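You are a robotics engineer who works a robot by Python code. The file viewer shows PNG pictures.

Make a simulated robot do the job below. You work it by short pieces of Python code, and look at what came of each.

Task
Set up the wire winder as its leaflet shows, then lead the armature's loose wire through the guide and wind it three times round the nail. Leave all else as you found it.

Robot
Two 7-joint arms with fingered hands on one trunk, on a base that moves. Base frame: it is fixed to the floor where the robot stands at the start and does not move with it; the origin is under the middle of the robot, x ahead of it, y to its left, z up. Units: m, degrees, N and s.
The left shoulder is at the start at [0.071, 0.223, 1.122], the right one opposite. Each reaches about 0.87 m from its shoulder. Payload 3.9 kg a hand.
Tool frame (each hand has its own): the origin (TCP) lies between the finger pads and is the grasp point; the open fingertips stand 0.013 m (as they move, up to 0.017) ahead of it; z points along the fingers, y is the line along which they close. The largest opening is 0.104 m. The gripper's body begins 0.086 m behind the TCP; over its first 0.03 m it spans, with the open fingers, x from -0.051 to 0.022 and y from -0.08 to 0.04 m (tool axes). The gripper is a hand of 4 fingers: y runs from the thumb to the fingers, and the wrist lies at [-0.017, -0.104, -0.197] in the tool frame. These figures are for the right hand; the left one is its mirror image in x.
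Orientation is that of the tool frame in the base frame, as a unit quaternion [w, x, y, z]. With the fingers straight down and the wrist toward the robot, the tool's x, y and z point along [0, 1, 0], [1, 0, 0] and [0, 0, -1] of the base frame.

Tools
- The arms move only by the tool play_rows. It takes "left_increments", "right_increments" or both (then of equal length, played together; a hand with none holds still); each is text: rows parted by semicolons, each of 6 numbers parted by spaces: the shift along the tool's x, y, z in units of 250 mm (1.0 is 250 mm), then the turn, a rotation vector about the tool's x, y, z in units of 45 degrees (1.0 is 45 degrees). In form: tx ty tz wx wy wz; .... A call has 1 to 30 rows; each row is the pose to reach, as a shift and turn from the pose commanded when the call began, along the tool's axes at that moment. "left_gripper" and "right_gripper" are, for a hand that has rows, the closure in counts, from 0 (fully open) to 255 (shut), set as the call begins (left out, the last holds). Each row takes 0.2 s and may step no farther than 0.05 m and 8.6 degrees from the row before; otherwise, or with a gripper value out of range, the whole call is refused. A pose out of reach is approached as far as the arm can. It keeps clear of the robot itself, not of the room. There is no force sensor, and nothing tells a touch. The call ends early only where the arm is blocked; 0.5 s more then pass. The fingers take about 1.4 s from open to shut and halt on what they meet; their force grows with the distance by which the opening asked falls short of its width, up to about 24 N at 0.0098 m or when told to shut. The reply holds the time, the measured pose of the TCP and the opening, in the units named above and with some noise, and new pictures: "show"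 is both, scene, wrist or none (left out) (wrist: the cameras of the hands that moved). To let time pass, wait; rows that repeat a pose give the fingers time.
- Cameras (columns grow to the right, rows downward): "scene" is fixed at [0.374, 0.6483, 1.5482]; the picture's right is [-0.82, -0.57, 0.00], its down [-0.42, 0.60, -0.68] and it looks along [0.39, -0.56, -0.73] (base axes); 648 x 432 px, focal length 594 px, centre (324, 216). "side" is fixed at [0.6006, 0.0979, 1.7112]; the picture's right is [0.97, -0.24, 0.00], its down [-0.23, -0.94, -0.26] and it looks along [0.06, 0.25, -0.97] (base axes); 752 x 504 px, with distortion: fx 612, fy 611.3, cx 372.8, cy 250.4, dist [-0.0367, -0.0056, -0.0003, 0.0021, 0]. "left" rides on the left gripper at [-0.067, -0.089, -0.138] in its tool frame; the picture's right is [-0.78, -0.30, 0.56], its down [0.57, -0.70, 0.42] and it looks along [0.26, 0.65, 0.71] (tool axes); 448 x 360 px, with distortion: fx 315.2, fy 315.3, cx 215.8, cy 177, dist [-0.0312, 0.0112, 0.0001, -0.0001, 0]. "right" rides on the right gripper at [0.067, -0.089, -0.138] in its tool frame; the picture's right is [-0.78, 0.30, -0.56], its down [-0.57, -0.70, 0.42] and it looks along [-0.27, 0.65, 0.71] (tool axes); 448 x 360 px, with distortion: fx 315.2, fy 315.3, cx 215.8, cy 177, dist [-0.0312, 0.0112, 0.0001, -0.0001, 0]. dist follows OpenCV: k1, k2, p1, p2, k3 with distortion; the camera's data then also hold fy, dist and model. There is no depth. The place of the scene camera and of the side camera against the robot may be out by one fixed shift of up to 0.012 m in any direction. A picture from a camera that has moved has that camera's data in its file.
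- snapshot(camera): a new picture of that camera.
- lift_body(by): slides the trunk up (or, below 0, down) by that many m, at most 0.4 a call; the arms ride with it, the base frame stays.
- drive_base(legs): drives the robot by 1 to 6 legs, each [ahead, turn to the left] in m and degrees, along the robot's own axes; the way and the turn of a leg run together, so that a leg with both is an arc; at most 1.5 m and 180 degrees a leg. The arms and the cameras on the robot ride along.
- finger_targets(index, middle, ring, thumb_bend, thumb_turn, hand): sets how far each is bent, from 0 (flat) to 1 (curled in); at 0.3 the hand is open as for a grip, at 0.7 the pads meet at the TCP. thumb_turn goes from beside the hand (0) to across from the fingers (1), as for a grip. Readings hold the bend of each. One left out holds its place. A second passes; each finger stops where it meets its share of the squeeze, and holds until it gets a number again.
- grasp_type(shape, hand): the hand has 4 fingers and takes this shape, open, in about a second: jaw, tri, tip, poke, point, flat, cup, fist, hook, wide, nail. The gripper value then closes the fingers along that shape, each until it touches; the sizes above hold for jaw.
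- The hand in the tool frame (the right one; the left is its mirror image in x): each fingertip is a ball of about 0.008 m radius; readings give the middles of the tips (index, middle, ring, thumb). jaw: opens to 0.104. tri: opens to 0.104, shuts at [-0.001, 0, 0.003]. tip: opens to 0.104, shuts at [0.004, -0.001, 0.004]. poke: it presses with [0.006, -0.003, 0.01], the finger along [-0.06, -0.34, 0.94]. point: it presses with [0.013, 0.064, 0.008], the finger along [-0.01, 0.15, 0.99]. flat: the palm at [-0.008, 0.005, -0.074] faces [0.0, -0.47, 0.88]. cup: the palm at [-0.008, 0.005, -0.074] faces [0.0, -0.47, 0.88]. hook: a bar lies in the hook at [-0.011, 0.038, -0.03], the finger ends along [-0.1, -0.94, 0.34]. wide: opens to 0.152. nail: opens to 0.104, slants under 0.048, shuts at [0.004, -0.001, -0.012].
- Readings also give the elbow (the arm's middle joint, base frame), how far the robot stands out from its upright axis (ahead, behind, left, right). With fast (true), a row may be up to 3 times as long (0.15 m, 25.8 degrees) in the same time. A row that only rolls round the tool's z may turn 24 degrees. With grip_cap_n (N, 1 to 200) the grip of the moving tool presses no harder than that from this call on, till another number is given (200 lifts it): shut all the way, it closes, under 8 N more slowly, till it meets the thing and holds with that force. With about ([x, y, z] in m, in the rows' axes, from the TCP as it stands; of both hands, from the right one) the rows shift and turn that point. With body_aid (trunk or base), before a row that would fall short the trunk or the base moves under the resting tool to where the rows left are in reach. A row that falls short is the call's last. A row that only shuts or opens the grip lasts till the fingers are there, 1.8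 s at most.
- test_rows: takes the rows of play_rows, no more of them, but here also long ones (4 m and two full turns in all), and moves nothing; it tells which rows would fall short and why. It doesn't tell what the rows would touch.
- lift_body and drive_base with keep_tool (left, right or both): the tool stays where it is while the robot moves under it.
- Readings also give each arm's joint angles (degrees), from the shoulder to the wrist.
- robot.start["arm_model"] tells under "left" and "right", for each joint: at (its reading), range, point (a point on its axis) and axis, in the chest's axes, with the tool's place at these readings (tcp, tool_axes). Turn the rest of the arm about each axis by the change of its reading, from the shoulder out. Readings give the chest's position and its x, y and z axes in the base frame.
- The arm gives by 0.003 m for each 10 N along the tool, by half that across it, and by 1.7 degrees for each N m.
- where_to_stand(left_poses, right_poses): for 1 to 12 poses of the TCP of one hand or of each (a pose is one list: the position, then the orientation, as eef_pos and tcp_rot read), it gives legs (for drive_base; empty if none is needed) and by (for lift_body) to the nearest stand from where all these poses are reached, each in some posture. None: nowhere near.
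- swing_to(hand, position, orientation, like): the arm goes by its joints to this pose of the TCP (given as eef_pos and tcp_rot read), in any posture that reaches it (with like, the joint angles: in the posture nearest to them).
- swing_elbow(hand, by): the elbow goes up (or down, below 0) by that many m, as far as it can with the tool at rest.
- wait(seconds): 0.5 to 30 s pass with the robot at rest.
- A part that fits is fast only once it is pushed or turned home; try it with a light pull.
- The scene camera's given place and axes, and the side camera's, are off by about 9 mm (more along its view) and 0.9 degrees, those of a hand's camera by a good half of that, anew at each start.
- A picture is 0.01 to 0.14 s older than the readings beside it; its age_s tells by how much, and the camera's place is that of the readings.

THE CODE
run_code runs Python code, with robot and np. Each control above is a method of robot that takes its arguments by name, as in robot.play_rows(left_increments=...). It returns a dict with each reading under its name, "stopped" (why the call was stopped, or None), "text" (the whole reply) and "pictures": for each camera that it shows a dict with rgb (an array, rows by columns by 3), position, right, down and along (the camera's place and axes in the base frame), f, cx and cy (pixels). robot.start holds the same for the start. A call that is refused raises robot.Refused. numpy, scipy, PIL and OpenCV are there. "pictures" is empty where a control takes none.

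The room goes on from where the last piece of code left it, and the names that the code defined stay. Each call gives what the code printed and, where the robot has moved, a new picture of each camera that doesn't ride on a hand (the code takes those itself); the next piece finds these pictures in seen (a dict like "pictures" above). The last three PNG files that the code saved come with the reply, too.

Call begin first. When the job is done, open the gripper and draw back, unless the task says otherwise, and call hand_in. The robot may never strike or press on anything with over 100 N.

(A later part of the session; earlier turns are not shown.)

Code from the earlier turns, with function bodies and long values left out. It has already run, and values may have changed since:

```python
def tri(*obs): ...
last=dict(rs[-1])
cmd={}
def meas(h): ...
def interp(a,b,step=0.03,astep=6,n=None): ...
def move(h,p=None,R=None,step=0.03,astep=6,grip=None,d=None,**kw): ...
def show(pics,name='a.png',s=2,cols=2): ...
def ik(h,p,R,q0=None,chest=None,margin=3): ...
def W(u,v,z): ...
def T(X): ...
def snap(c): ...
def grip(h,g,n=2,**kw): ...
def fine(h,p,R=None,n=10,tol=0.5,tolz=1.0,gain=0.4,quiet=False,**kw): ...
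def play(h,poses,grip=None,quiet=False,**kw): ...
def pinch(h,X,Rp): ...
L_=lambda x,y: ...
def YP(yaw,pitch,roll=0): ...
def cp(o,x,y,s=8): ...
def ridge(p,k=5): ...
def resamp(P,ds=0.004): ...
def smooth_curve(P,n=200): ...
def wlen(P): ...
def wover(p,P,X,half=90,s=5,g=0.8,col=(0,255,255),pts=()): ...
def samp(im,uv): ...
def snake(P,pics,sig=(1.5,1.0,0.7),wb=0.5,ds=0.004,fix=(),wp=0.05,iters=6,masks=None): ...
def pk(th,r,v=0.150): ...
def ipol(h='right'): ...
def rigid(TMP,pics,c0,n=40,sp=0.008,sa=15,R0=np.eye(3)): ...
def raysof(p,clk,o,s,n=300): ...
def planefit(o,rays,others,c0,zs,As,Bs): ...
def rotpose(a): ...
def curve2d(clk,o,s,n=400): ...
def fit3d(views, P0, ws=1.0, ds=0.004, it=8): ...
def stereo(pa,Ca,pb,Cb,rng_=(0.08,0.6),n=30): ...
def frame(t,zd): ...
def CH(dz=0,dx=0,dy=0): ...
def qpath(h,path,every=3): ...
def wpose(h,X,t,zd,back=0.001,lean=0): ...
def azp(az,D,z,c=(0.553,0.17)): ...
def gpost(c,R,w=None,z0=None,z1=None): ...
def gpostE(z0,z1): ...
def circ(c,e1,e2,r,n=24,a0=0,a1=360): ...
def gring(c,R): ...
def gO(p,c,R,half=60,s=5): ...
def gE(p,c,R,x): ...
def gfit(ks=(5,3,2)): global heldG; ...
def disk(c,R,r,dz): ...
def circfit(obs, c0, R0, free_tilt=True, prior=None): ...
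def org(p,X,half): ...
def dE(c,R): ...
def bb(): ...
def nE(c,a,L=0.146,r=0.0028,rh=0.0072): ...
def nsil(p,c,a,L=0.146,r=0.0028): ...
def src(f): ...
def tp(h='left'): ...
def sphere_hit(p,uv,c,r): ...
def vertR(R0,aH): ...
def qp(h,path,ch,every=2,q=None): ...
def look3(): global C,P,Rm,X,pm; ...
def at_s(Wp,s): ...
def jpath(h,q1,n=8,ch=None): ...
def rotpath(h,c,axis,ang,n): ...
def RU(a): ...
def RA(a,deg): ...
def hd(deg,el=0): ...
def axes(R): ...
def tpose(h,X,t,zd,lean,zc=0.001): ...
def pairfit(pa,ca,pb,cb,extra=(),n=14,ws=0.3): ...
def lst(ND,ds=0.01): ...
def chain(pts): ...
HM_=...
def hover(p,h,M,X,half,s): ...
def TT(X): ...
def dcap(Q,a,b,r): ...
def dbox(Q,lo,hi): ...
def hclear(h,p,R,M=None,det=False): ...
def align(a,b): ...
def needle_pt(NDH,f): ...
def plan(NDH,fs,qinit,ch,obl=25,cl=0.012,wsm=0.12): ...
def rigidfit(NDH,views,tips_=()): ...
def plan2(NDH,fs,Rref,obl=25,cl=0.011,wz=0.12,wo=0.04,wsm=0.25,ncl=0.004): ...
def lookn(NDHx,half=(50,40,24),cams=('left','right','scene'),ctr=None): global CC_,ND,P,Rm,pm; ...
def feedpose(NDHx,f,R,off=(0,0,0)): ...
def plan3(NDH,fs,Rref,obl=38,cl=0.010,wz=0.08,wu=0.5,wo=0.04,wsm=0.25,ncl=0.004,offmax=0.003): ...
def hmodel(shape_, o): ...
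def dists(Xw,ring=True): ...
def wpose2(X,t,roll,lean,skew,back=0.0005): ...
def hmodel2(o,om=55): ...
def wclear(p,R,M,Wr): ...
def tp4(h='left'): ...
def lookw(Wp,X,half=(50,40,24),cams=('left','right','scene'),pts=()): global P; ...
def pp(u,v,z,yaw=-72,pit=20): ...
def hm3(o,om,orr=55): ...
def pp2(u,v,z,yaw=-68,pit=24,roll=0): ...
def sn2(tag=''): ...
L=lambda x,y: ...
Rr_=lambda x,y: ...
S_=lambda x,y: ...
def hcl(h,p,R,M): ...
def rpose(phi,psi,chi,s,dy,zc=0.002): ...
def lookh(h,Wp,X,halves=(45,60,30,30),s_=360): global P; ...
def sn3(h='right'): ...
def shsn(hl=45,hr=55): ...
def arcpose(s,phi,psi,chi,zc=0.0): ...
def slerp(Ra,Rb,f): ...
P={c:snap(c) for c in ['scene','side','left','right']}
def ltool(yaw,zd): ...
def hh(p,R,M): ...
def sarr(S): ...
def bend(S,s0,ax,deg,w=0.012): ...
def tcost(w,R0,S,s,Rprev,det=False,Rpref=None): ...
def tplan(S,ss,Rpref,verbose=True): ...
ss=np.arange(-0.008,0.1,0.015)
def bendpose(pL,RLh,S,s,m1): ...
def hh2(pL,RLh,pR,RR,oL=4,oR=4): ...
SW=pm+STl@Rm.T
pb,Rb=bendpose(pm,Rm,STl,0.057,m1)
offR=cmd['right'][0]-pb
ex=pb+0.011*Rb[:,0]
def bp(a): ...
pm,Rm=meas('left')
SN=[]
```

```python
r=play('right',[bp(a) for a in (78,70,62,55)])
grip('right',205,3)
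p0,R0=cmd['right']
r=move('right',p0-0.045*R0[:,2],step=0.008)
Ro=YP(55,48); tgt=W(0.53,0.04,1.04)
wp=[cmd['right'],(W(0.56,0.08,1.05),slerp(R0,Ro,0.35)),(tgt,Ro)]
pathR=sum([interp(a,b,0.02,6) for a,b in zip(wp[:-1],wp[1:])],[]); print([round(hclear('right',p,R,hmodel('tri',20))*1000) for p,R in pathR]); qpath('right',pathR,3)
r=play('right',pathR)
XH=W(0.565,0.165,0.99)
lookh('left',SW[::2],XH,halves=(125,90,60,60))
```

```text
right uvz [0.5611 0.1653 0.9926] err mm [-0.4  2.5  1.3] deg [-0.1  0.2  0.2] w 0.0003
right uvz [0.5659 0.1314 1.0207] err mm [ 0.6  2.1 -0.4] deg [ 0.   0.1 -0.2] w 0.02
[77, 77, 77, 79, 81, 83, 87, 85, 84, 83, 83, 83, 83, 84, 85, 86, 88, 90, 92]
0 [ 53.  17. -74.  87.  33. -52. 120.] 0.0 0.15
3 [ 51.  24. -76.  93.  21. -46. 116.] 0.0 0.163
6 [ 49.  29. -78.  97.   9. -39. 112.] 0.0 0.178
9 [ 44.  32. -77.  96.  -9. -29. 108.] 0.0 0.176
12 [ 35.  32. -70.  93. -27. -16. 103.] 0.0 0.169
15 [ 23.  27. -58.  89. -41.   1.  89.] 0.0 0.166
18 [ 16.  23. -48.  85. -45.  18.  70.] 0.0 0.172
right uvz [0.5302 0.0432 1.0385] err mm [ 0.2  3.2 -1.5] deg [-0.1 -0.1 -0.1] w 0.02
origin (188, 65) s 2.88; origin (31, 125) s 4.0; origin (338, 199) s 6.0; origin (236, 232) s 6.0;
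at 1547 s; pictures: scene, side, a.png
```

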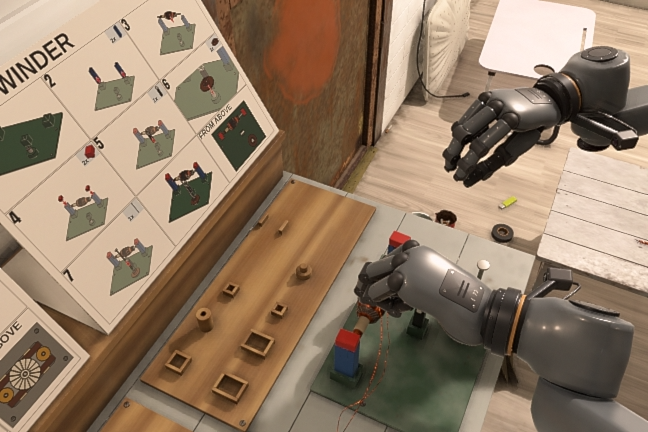

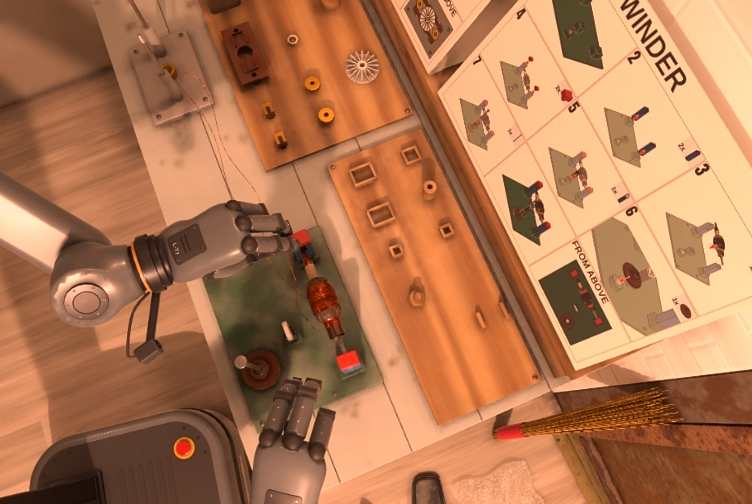

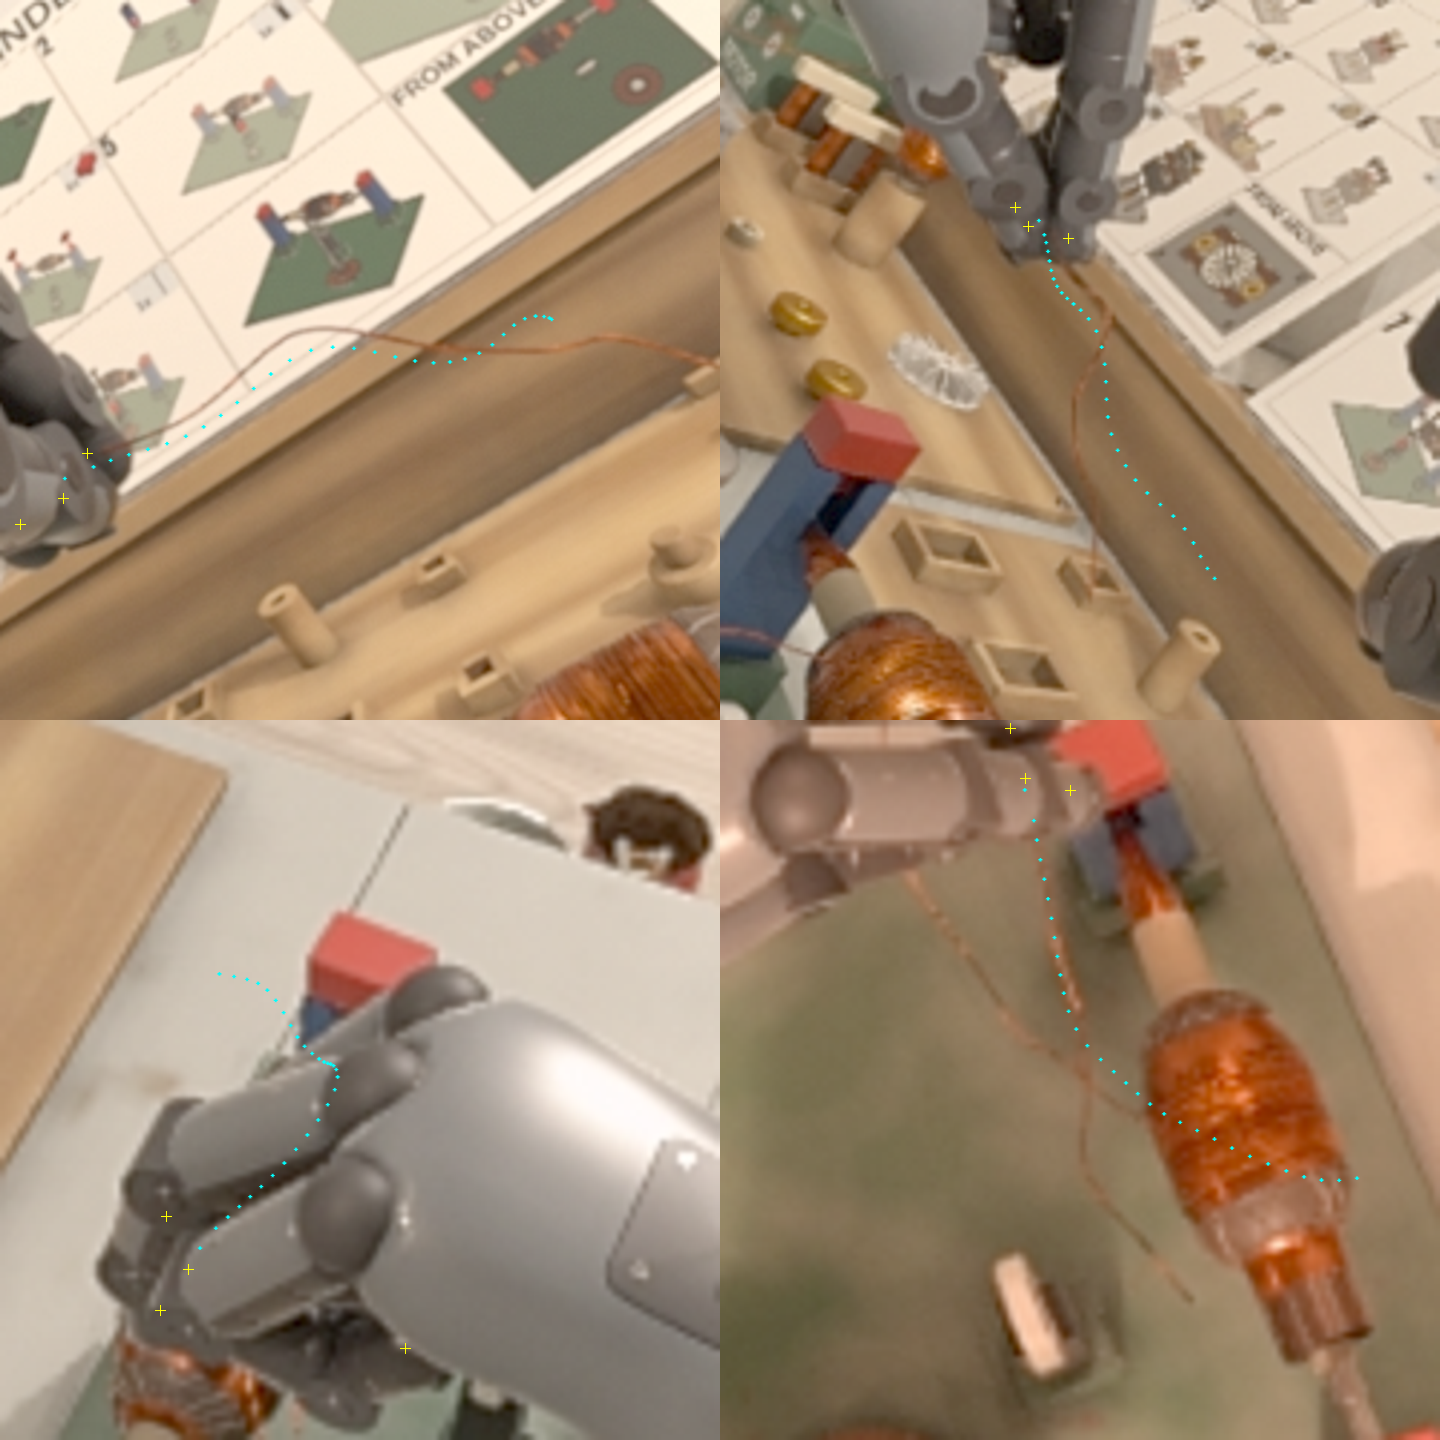

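```python
cL=curve2d([(718,365),(680,350),(640,340),(600,338),(550,349),(490,351),(430,345),(380,334),(330,327),(290,338),(255,365),(220,400),(170,428),(110,450)],(188,65),2.88)
cR=curve2d([(369,597),(376,540),(374,500),(360,455),(353,415),(362,378),(382,345),(392,320),(380,298),(350,270)],(31,125),4)
cD=curve2d([(474,583),(440,540),(405,503),(372,462),(362,430),(368,380),(364,320),(350,265),(330,200),(316,125)],(236,232),6)
tipX,e=tri((P['left'],cL[0]),(P['right'],cR[0]),(P['side'],cD[0])); print(T(tipX),e)
d=sarr(SW); P0_=SW+(tipX-SW[0])*(np.clip(1-d/0.07,0,1))[:,None]
ST=fit3d([(P['left'],cL),(P['right'],cR),(P['side'],cD)],P0_[:-1],ws=0.15,ds=0.003,it=30)
lst(ST,0.007)
pm,Rm=meas('left'); STl=np.vstack([(resamp(ST,0.002)-pm)@Rm,[[-0.003,0,0]]]); SW=pm+STl@Rm.T
show([wover(P[c],ST[::2],XH,half=hh_,s=250/hh_,g=0.6) for c,hh_ in zip(['left','right','side'],(125,90,60))],'a.png',1,3)
for roll in (0,-20):
    S2=STl@RA((1,0,0),roll).T; print('roll',roll); o,tot=tplan(S2,ss,YP(-20,5)); print(tot)
```

```text
[0.5672 0.1215 0.9586] [2.4, 1.3, 0.5]
rms px 0.61
0.0 [0.5676 0.1217 0.959 ] [ 0.2  -0.53 -0.82] [-104.5  -35.1   22.9] [-0.53 -0.44  0.72]
0.007 [0.5663 0.1255 0.9647] [ 0.16 -0.59 -0.79] [-100.7  -31.9   17.9] [-0.58 -0.45  0.68]
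0.014 [0.5652 0.1299 0.97  ] [ 0.19 -0.72 -0.67] [-96.3 -28.9  13.5] [-0.71 -0.34  0.61]
0.021 [0.5635 0.1354 0.9739] [ 0.29 -0.82 -0.5 ] [-90.8 -27.3   9.4] [-0.82 -0.15  0.56]
0.028 [0.5613 0.1412 0.9772] [ 0.3  -0.81 -0.5 ] [-85.  -26.6   5.6] [-0.81 -0.14  0.56]
0.035 [0.5594 0.1467 0.981 ] [ 0.16 -0.78 -0.6 ] [-79.4 -25.1   1.6] [-0.78 -0.32  0.54]
0.042 [0.5592 0.1521 0.9854] [-0.15 -0.75 -0.64] [-74.1 -22.1  -1.7] [-0.75 -0.56  0.35]
0.049 [0.5614 0.157  0.9898] [-0.4  -0.67 -0.63] [-69.1 -17.5  -3.2] [-0.67 -0.73  0.15]
0.056 [0.5646 0.1615 0.9942] [-0.47 -0.67 -0.58] [-64.7 -12.1  -4. ] [-0.66 -0.74  0.08]
0.063 [0.5677 0.1666 0.9978] [-0.36 -0.84 -0.41] [-59.7  -7.3  -4.4] [-0.84 -0.54  0.03]
0.07 [0.5694 0.1731 0.9995] [-0.14 -0.99 -0.08] [-53.2  -4.9  -4.4] [-0.99 -0.16 -0.05]
0.077 [0.5699 0.18   0.9991] [-0.05 -0.99  0.13] [-46.2  -4.8  -3.7] [-0.99  0.05 -0.13]
0.084 [0.5702 0.1869 0.998 ] [-0.05 -0.99  0.12] [-39.3  -5.3  -2.8] [-0.99  0.05 -0.12]
0.091 [0.5706 0.1939 0.9975] [-0.07 -1.    0.01] [-32.3  -5.4  -2.1] [-1.   -0.05 -0.06]
0.098 [0.5713 0.2008 0.9979] [-0.12 -0.98 -0.14] [-25.4  -4.6  -1.9] [-0.98 -0.18  0.01]
0.105 [0.5724 0.2076 0.9993] [-0.25 -0.95 -0.18] [-18.6  -2.8  -2. ] [-0.95 -0.3  -0.05]
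0.112 [0.5749 0.214  1.0001] [-0.48 -0.87 -0.05] [-12.2  -0.4  -0.9] [-0.87 -0.38 -0.31]
0.11504072527238
origin (188, 65) s 2.0; origin (31, 125) s 2.7777777777777777; origin (236, 232) s 4.166666666666667; roll 0
-8 [0.6262 0.2104 0.9094] y [ 0.79 -0.46 -0.4 ] z [-0.32  0.25 -0.91] ang 31 hand 18 wire 5
7 [0.6111 0.209  0.9149] y [ 0.83 -0.42 -0.37] z [-0.24  0.33 -0.91] ang 34 hand 9 wire 5
22 [0.6103 0.1791 0.9259] y [ 0.74 -0.52 -0.42] z [-0.05  0.59 -0.8 ] ang 48 hand 8 wire 5
37 [0.5935 0.175  0.9323] y [ 0.83 -0.32 -0.46] z [-0.03  0.79 -0.61] ang 40 hand 8 wire 3
52 [0.5747 0.1789 0.9307] y [ 0.88 -0.34 -0.33] z [ 0.04  0.75 -0.66] ang 15 hand 9 wire 8
67 [0.5658 0.1717 0.9253] y [ 0.81 -0.51 -0.28] z [ 0.2   0.69 -0.7 ] ang 39 hand 8 wire 4
82 [0.5615 0.1588 0.9144] y [ 0.66 -0.72 -0.2 ] z [ 0.35  0.54 -0.77] ang 49 hand 7 wire 5
97 [0.5529 0.1506 0.9036] y [ 0.57 -0.78 -0.24] z [ 0.31  0.48 -0.82] ang 32 hand 5 wire 5
46.61748423122952
roll -20
-8 [0.6308 0.2046 0.9035] y [ 0.63 -0.5  -0.59] z [-0.5   0.32 -0.8 ] ang 33 hand 16 wire 5
7 [0.6177 0.1997 0.9155] y [ 0.69 -0.42 -0.59] z [-0.4   0.45 -0.8 ] ang 37 hand 8 wire 6
22 [0.6142 0.1709 0.924 ] y [ 0.64 -0.47 -0.6 ] z [-0.17  0.68 -0.71] ang 48 hand 8 wire 4
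37 [0.5964 0.1689 0.9319] y [ 0.77 -0.21 -0.6 ] z [-0.17  0.85 -0.5 ] ang 44 hand 7 wire 2
52 [0.5756 0.1745 0.9335] y [ 0.87 -0.24 -0.42] z [-0.07  0.8  -0.59] ang 23 hand 9 wire 7
67 [0.5655 0.169  0.9279] y [ 0.84 -0.42 -0.35] z [ 0.12  0.77 -0.63] ang 42 hand 8 wire 4
82 [0.5619 0.1579 0.9145] y [ 0.71 -0.61 -0.35] z [ 0.21  0.66 -0.72] ang 46 hand 7 wire 6
97 [0.5518 0.1521 0.9048] y [ 0.63 -0.75 -0.18] z [ 0.29  0.44 -0.85] ang 38 hand 7 wire 0
61.844492886881966
at 1547 s; pictures: a.png
```

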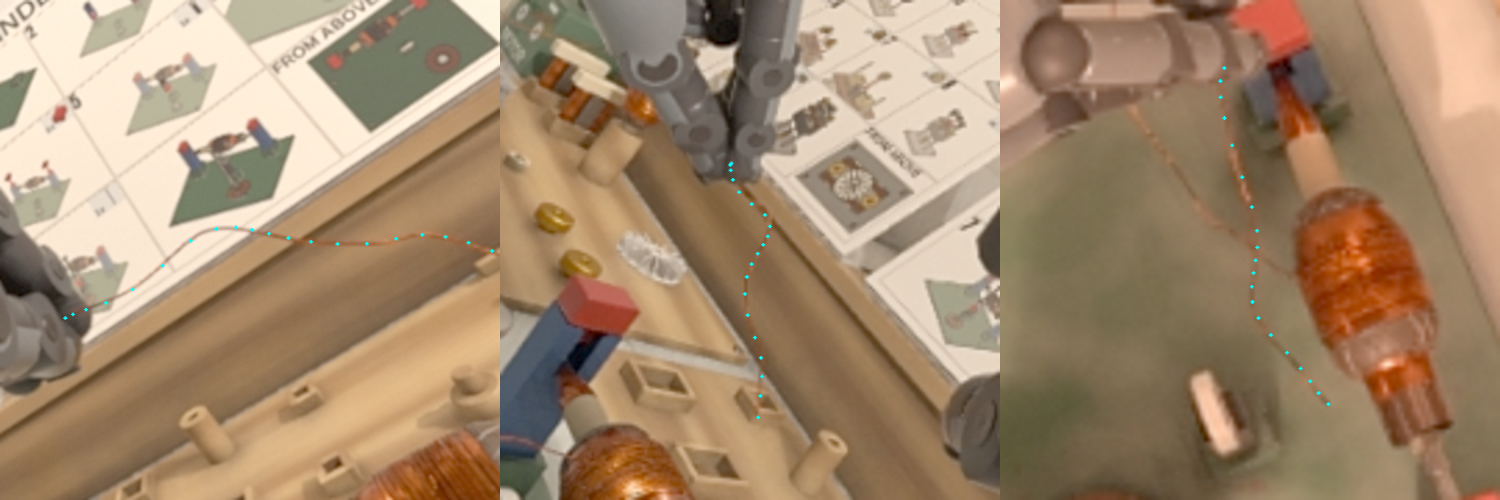

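```python
Xf,tf=at_s(SW,0.043); tf=(at_s(SW,0.033)[0]-at_s(SW,0.052)[0]); tf/=np.linalg.norm(tf)
b=W(-0.95,-0.05,0.3); b-= (b@tf)*tf; b/=np.linalg.norm(b)
Rb=np.stack([-tf,-b,np.cross(tf,b)],1); pb=Xf+0.005*Rb[:,2]; print(T(pb),[T(Rb[:,i]).round(2) for i in range(3)],hh2(pm,Rm,pb,Rb,4,15))
S3=bend(STl,0.043,Rm.T@Rb[:,2],52,0.014); print(at_s(S3,0.003)[1].round(2),at_s(S3,0.025)[1].round(2),(S3[0]*1000).round())
for roll in (0,-20):
    S2=S3@RA((1,0,0),roll).T; print('roll',roll); o,tot=tplan(S2,ss,YP(-10,5)); print(tot,'tip at end',T(o[-1][1]+o[-1][2]@S2[0]))
def rotp(pose,a): Rx=RA(Rb[:,2],a); return Xf+Rx@(pose[0]-Xf),Rx@pose[1]
for a in (0,30,60,70):
    p2,R2=rotp((pb,Rb),a); q,e=ik('right',p2,R2,np.array([48,11,-80,65,15,-20,100.])); print('R',a,T(p2),T(R2[:,1]).round(2),hh2(pm,Rm,p2,R2),q.round(0),round(e,1),min(hclear('right',p2,R2,HM_,True).values()))
for a in (-15,-25,-35):
    p2,R2=rotp((pm,Rm),a); q,e=ik('left',p2,R2,np.array(last['left_joint angles'])); print('L',a,T(p2),T(R2[:,1]).round(2),hh2(p2,R2,*rotp((pb,Rb),62)),q.round(0),round(e,1),hclear('left',p2,R2,HM_,True))
```

```text
[0.5581 0.1562 0.9826] [array([0.16, 0.75, 0.64]), array([ 0.95,  0.06, -0.3 ]), array([-0.26,  0.66, -0.7 ])] 42
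[-0.56 -0.82 -0.07] [-0.85 -0.49 -0.2 ] [-104.  -50.  -11.]
roll 0
-8 [0.6106 0.2253 0.9342] y [ 0.9  -0.34  0.29] z [ 0.37  0.23 -0.9 ] ang 27 hand 9 wire 5
7 [0.6006 0.2198 0.9261] y [ 0.88 -0.36  0.29] z [ 0.37  0.19 -0.91] ang 23 hand 9 wire 6
22 [0.5966 0.2043 0.9236] y [ 0.84 -0.48  0.25] z [ 0.37  0.18 -0.91] ang 34 hand 9 wire 8
37 [0.5787 0.1989 0.9263] y [ 0.85 -0.45  0.28] z [ 0.42  0.25 -0.87] ang 27 hand 9 wire 7
52 [0.5643 0.196  0.9201] y [ 0.89 -0.4   0.2 ] z [ 0.34  0.3  -0.89] ang 32 hand 9 wire 7
67 [0.5623 0.1812 0.9185] y [ 0.81 -0.59  0.06] z [ 0.35  0.39 -0.85] ang 45 hand 8 wire 3
82 [0.5604 0.1622 0.9134] y [ 0.62 -0.78  0.05] z [ 0.46  0.31 -0.83] ang 50 hand 8 wire 5
97 [0.552  0.1536 0.9032] y [ 0.56 -0.82  0.09] z [ 0.41  0.18 -0.89] ang 37 hand 8 wire 7
27.410182744925198 tip at end [0.4447 0.1371 0.8631]
roll -20
-8 [0.6157 0.2226 0.9289] y [ 0.94 -0.33  0.08] z [ 0.15  0.18 -0.97] ang 28 hand 12 wire 5
7 [0.6026 0.2198 0.9211] y [ 0.94 -0.33  0.08] z [ 0.14  0.16 -0.98] ang 25 hand 9 wire 6
22 [0.5962 0.2045 0.9241] y [ 0.89 -0.44  0.09] z [ 0.2   0.21 -0.96] ang 34 hand 9 wire 8
37 [0.579  0.1982 0.9269] y [ 0.9  -0.41  0.13] z [ 0.26  0.27 -0.93] ang 28 hand 9 wire 7
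52 [0.5644 0.196  0.9201] y [ 0.94 -0.33  0.01] z [ 0.14  0.35 -0.93] ang 36 hand 9 wire 7
67 [0.5622 0.1813 0.9185] y [ 0.87 -0.48 -0.12] z [ 0.16  0.5  -0.85] ang 46 hand 8 wire 3
82 [0.56   0.1625 0.9135] y [ 0.71 -0.69 -0.11] z [ 0.31  0.45 -0.84] ang 49 hand 8 wire 5
97 [0.5511 0.1538 0.9047] y [ 0.68 -0.73 -0.13] z [ 0.28  0.41 -0.87] ang 40 hand 8 wire 6
28.096313252264306 tip at end [0.4476 0.1366 0.8559]
R 0 [0.5581 0.1562 0.9826] [ 0.95  0.06 -0.3 ] 45 [ 58.  12. -81.  74.  48. -33.  91.] 0.0 52
R 30 [0.5581 0.1562 0.9826] [ 0.75 -0.33 -0.58] 47 [ 55.   2. -68.  67.  47. -60. 105.] 0.0 50
R 60 [0.5581 0.1562 0.9826] [ 0.34 -0.62 -0.71] 43 [ 62. -11. -60.  45.  55. -77. 118.] 0.0 48
R 70 [0.5581 0.1562 0.9826] [ 0.18 -0.68 -0.71] 41 [ 71. -18. -60.  27.  65. -78. 119.] 0.0 50
L -15 [0.5592 0.2266 1.0062] [0.57 0.07 0.82] 41 [  6.  59. -61.  98. -67. -73. 129.] 0.0 {'arm': 100, 'post': 76, 'nail': 36, 'plate': 138, 'guide': 110}
L -25 [0.5477 0.2249 1.0088] [0.46 0.09 0.88] 41 [  3.  51. -58.  93. -73. -82. 126.] 0.0 {'arm': 105, 'post': 82, 'nail': 25, 'plate': 119, 'guide': 103}
L -35 [0.5363 0.2217 1.0099] [0.34 0.1  0.93] 41 [  2.  42. -56.  86. -80. -90. 124.] 0.0 {'arm': 109, 'post': 88, 'nail': 20, 'plate': 101, 'guide': 95}
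at 1547 s; pictures: none, as the robot has not moved
```

```python
dS=W(-0.03,-0.035,0.045)
# right hand gives way first
r=move('right',d=W(-0.02,-0.05,0.04),step=0.02)
pm0=meas('left')[0]
r=move('left',d=dS,step=0.01)
pm,Rm=meas('left'); SW=pm+STl@Rm.T; Xf=Xf+(pm-pm0); pb=Xf+0.004*Rb[:,2]
for a in (0,30,60,68):
    p2,R2=rotp((pb,Rb),a); q,e=ik('right',p2,R2,np.array([48,11,-80,65,15,-20,100.])); print('R',a,q.round(0),round(e,1))
for a in (-15,-25,-30):
    p2,R2=rotp((pm,Rm),a); q,e=ik('left',p2,R2,np.array(last['left_joint angles'])); print('L',a,q.round(0),round(e,1),hclear('left',p2,R2,HM_,True))
app=interp(cmd['right'],(pb-0.08*Rb[:,2],Rb),0.02,6)+interp((pb-0.08*Rb[:,2],Rb),(pb-0.025*Rb[:,2],Rb),0.01,6)
print([hh2(pm,Rm,p,R,4,18) for p,R in app]); print([round(wclear(p,R,hmodel('tri',18)*[-1,1,1,1],SW)*1000) for p,R in app+[(pb,Rb)]])
qpath('right',app+[(pb,Rb)],3)
```

```text
right uvz [ 0.5103 -0.0085  1.08  ] err mm [0.3 1.5 0. ] deg [-0.2  0.  -0.2] w 0.02
left uvz [0.5455 0.1904 1.0448] err mm [ 0.5  0.4 -0.2] deg [-0.1 -0.1  0.2] w 0.0
R 0 [ 57.  25. -79.  93.  44. -39.  97.] 0.0
R 30 [ 53.  14. -67.  88.  47. -68. 111.] 0.0
R 60 [ 56.   3. -60.  74.  54. -88. 127.] 0.0
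R 68 [ 57.  -0. -57.  69.  56. -92. 131.] 0.0
L -15 [  2.  59. -58. 110. -67. -77. 118.] 0.0 {'arm': 143, 'post': 134, 'nail': 72, 'plate': 189, 'guide': 142}
L -25 [ -1.  50. -55. 104. -76. -84. 115.] 0.0 {'arm': 150, 'post': 142, 'nail': 63, 'plate': 176, 'guide': 143}
L -30 [  7.  50. -65. 102. -72. -95. 116.] 0.0 {'arm': 153, 'post': 145, 'nail': 58, 'plate': 168, 'guide': 142}
[138, 138, 134, 130, 125, 121, 116, 112, 107, 103, 98, 94, 90, 86, 80, 75, 70, 65, 60, 54]
[106, 101, 97, 93, 90, 86, 83, 80, 77, 75, 71, 68, 64, 62, 53, 44, 35, 27, 19, 12, 9]
0 [ 18.  36. -49.  97. -51.  13.  91.] 0.0 0.235
3 [ 39.  46. -71. 101. -38.  -6. 111.] 0.0 0.233
6 [ 58.  47. -89. 104. -14. -16. 119.] 0.0 0.237
9 [  73.   44. -100.  104.    9.  -19.  125.] 0.0 0.237
12 [  88.   39. -110.  101.   36.  -15.  130.] 0.0 0.235
15 [  90.   34. -113.   98.   43.  -14.  131.] 0.0 0.216
18 [  86.   31. -111.   95.   40.  -16.  132.] 0.0 0.19
20 [  82.   26. -109.   92.   36.  -18.  133.] 0.0 0.157
at 1550 s; pictures: scene, side
```

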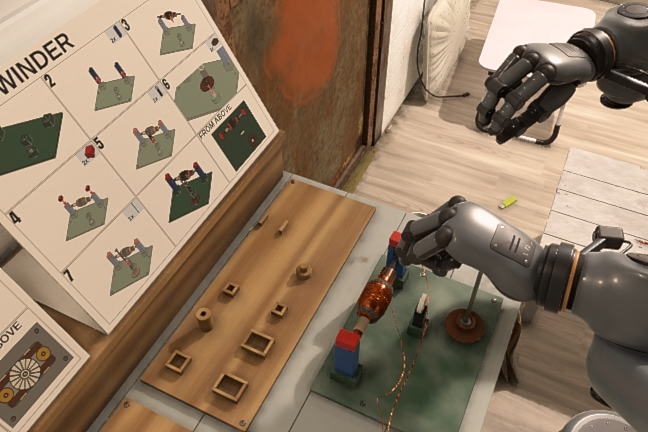

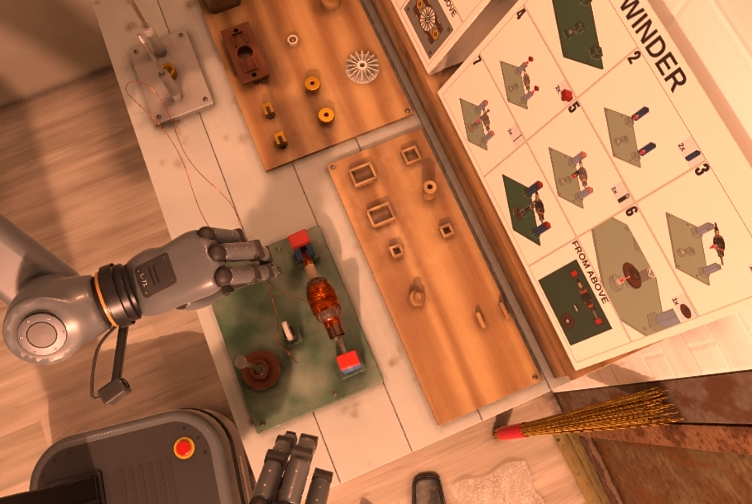

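```python
r=play('right',app)
lookh('right',SW[::2],Xf,halves=(100,80,60,50))
show([wover(P['side'],None,(170,120),half=90,s=4)],'b.png',1,1)
```

```text
right uvz [0.5342 0.1063 1.0458] err mm [-0.2  3.3 -0.2] deg [-0.   0.1 -0.2] w 0.02
origin (248, 85) s 3.6; origin (125, 174) s 4.5; origin (385, 158) s 6.0; origin (227, 287) s 7.2; origin (80, 30) s 4;
at 1555 s; pictures: scene, side, a.png, b.png
```

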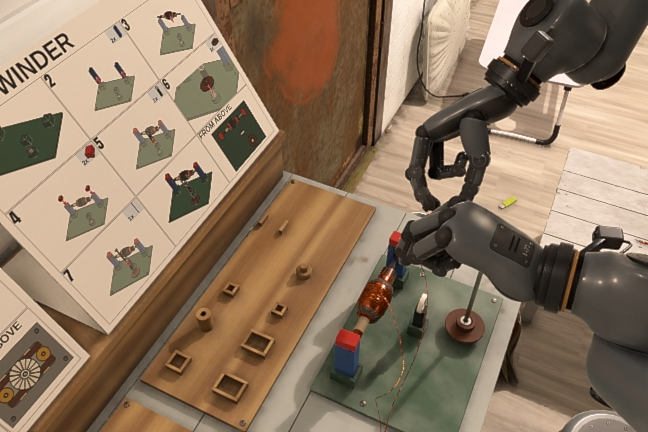

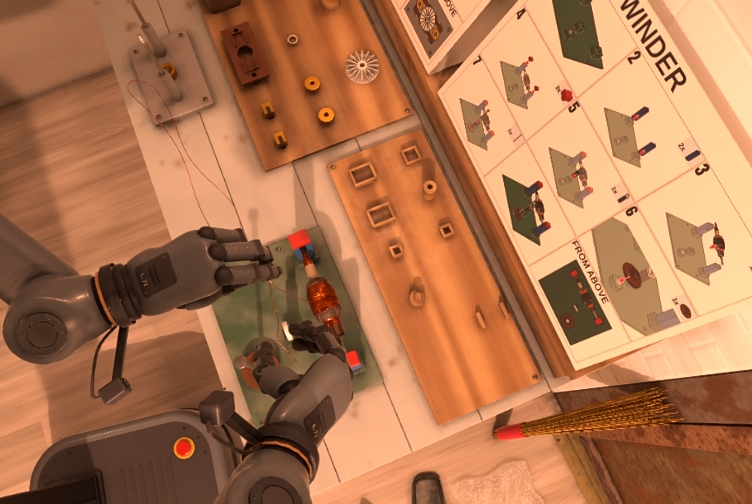

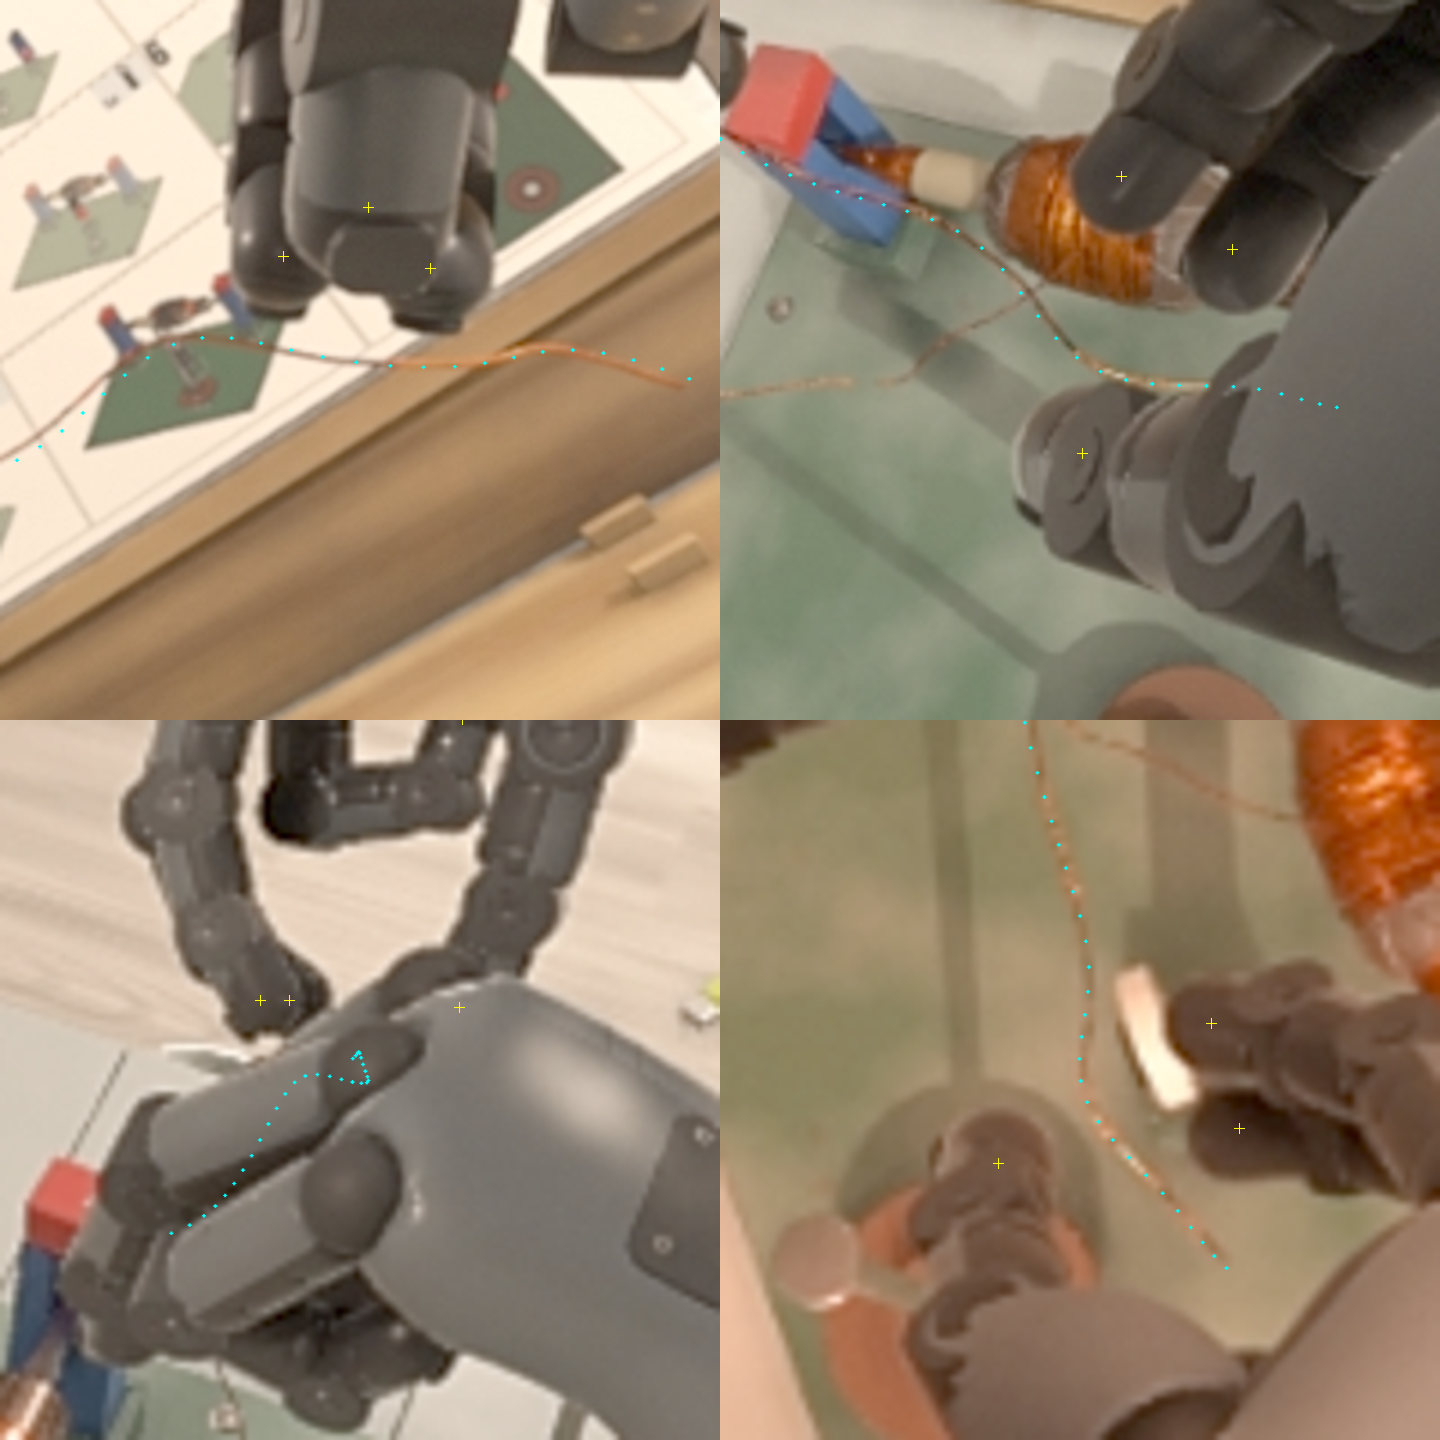

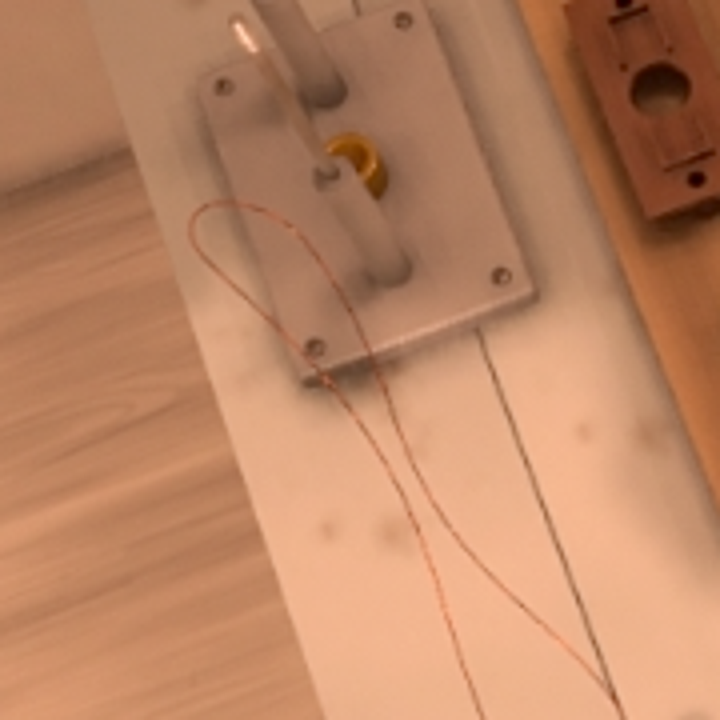

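```python
import inspect
lookh('right',SW,Xf)
show([P['scene'],P['side']],'b.png',1.3,2)
print(); print(T(Xf),T(pb),np.round(T(Rb[:,0]),2),np.round(T(Rb[:,1]),2),np.round(T(Rb[:,2]),2))
print(np.round(STl[::3]*1000,1))
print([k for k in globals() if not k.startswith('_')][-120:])
```

```text
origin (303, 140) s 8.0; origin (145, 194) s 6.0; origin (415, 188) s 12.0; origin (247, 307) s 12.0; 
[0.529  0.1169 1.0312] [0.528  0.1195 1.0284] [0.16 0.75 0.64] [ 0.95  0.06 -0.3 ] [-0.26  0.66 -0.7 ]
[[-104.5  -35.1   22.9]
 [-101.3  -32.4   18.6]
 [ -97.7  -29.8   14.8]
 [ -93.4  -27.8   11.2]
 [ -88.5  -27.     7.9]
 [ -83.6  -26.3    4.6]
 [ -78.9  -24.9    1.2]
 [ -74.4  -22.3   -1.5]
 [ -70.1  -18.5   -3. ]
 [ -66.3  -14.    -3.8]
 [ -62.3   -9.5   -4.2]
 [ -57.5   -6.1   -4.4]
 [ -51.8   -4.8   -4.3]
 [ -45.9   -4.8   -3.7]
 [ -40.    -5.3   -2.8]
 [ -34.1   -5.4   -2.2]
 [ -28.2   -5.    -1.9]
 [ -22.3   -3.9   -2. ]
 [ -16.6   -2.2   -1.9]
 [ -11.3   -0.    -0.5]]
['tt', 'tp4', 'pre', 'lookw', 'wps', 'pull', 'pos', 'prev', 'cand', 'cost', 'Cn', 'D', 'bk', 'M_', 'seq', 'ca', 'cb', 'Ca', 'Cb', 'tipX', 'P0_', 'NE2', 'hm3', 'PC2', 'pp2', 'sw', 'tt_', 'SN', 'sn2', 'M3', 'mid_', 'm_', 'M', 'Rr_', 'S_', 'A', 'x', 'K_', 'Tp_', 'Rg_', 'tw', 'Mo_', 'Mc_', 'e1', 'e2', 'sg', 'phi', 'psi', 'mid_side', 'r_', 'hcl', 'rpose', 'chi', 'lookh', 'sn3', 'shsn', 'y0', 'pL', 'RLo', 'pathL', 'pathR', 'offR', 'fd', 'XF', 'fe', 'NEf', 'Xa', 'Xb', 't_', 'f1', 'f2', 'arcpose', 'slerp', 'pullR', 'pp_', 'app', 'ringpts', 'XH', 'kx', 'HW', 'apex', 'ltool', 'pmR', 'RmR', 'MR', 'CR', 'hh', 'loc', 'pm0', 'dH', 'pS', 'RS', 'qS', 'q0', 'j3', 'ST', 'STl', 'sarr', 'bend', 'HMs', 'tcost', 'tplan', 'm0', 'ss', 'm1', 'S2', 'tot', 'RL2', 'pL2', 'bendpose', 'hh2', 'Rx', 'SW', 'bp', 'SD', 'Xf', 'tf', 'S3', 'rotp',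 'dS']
at 1555 s; pictures: a.png, b.png
```

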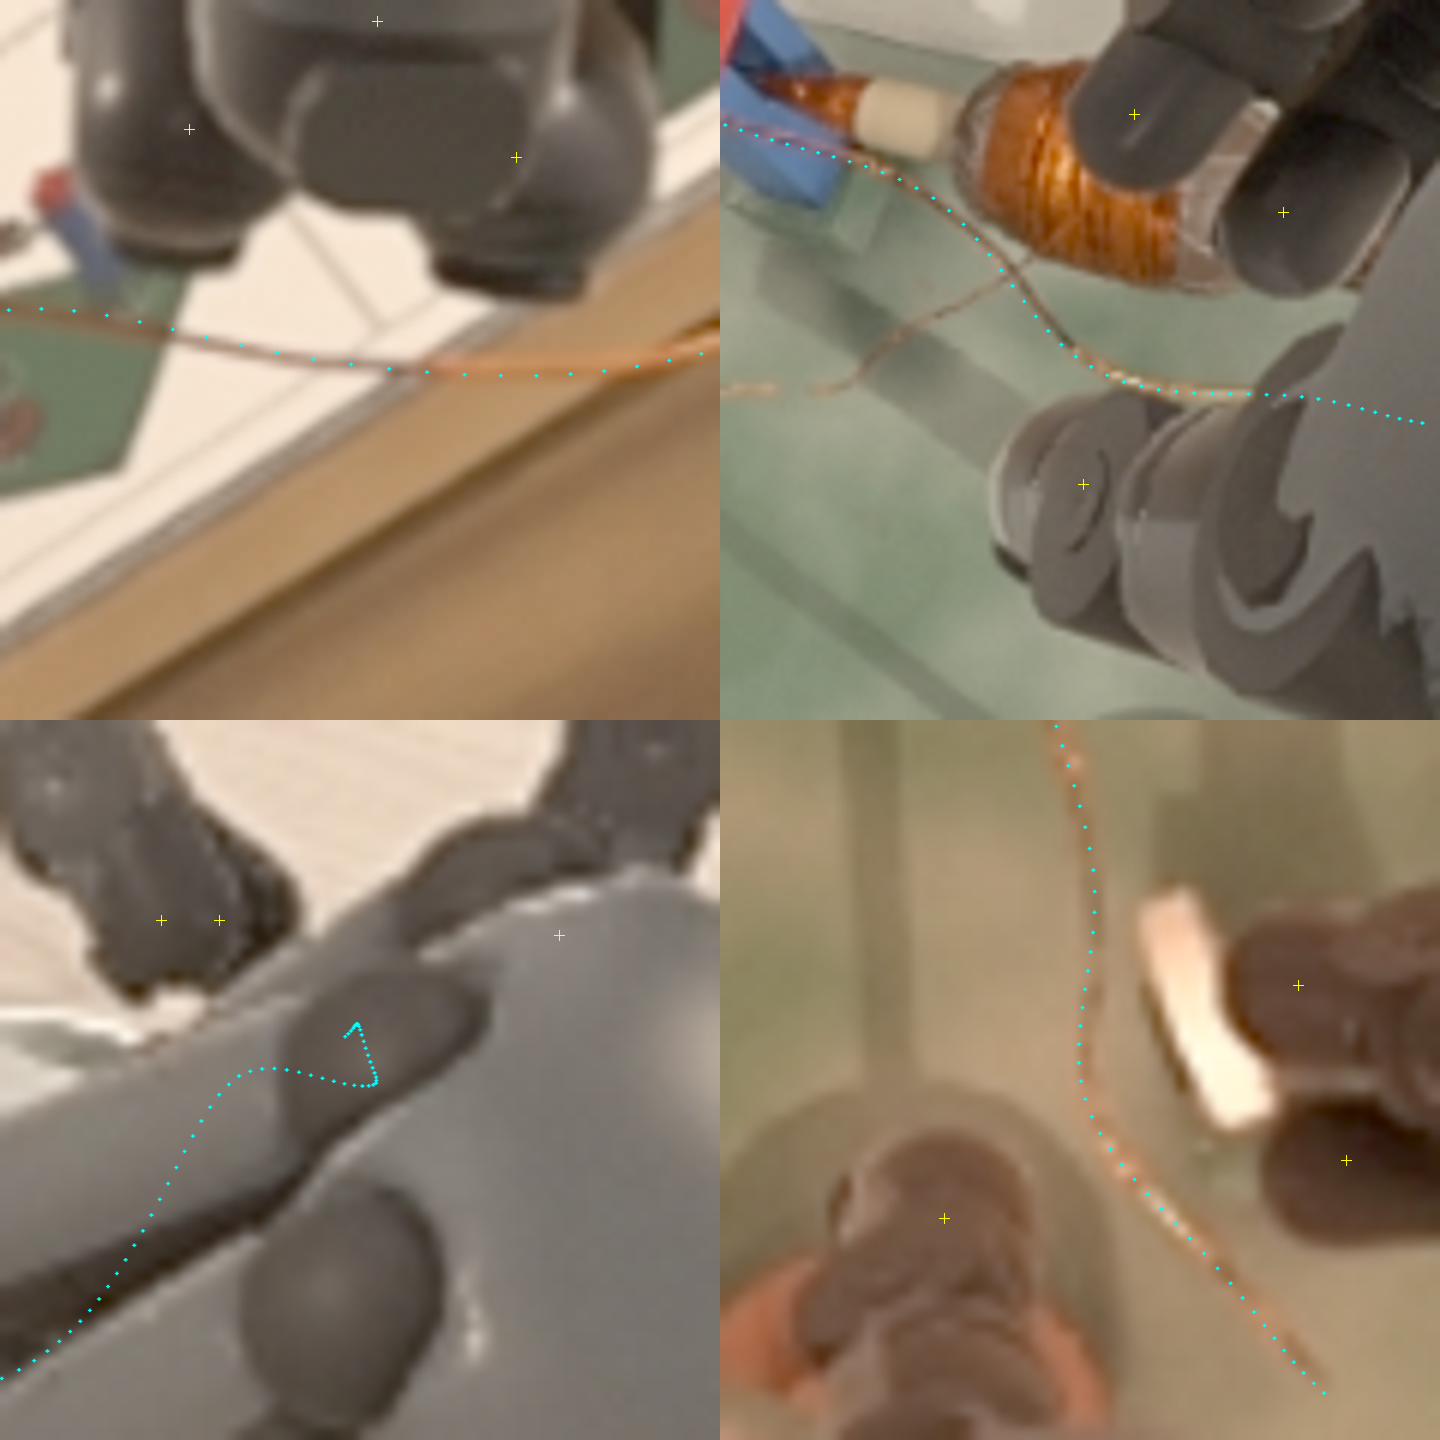

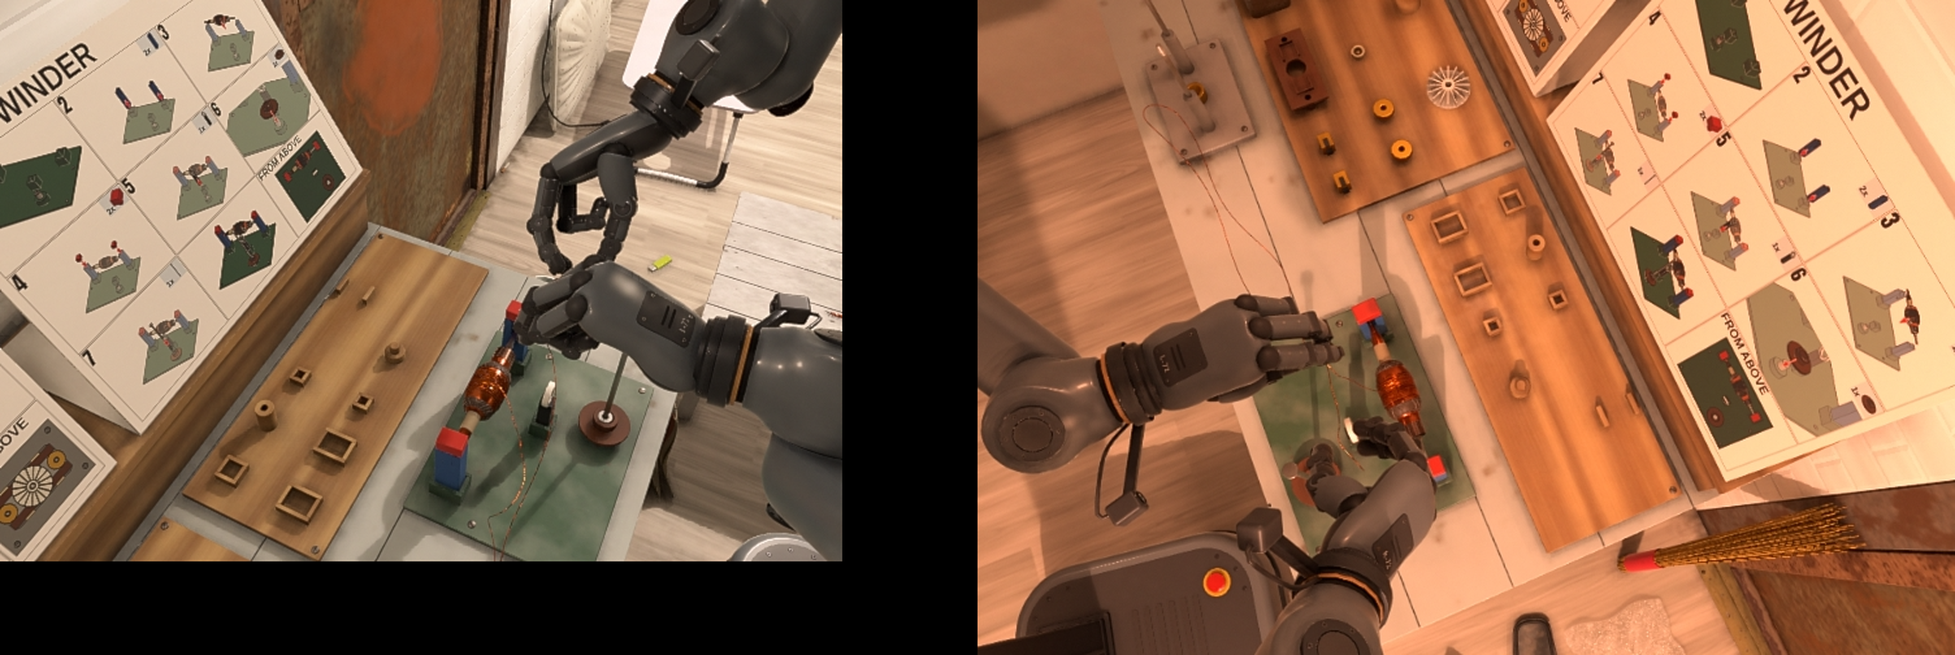

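```python
SN=[]
move('right',pb,Rb,step=0.008); fine('right',pb,Rb); sn3()
grip('right',230); sn3(); grip('right',255,3); sn3(); print(tp('right'))
shsn()
```

```text
right uvz [0.5287 0.1233 1.0269] err mm [ 0.7  3.8 -1.5] deg [-0.   0.1 -0.2] w 0.02
right uvz [0.5277 0.1198 1.0287] off [-0.3  0.3  0.3] [-0.01  0.11 -0.22] w 0.02 it 1
[[6.8, 5.6, 3.2], [-11.5, 4.7, 2.4], [0.0, -2.6, 3.1]]
origin (301, 149) s 4.888888888888889; origin (301, 149) s 4.888888888888889; origin (301, 149) s 4.888888888888889; origin (166, 190) s 4.0; origin (166, 190) s 4.0; origin (166, 190) s 4.0;
at 1560 s; pictures: scene, side, a.png
```

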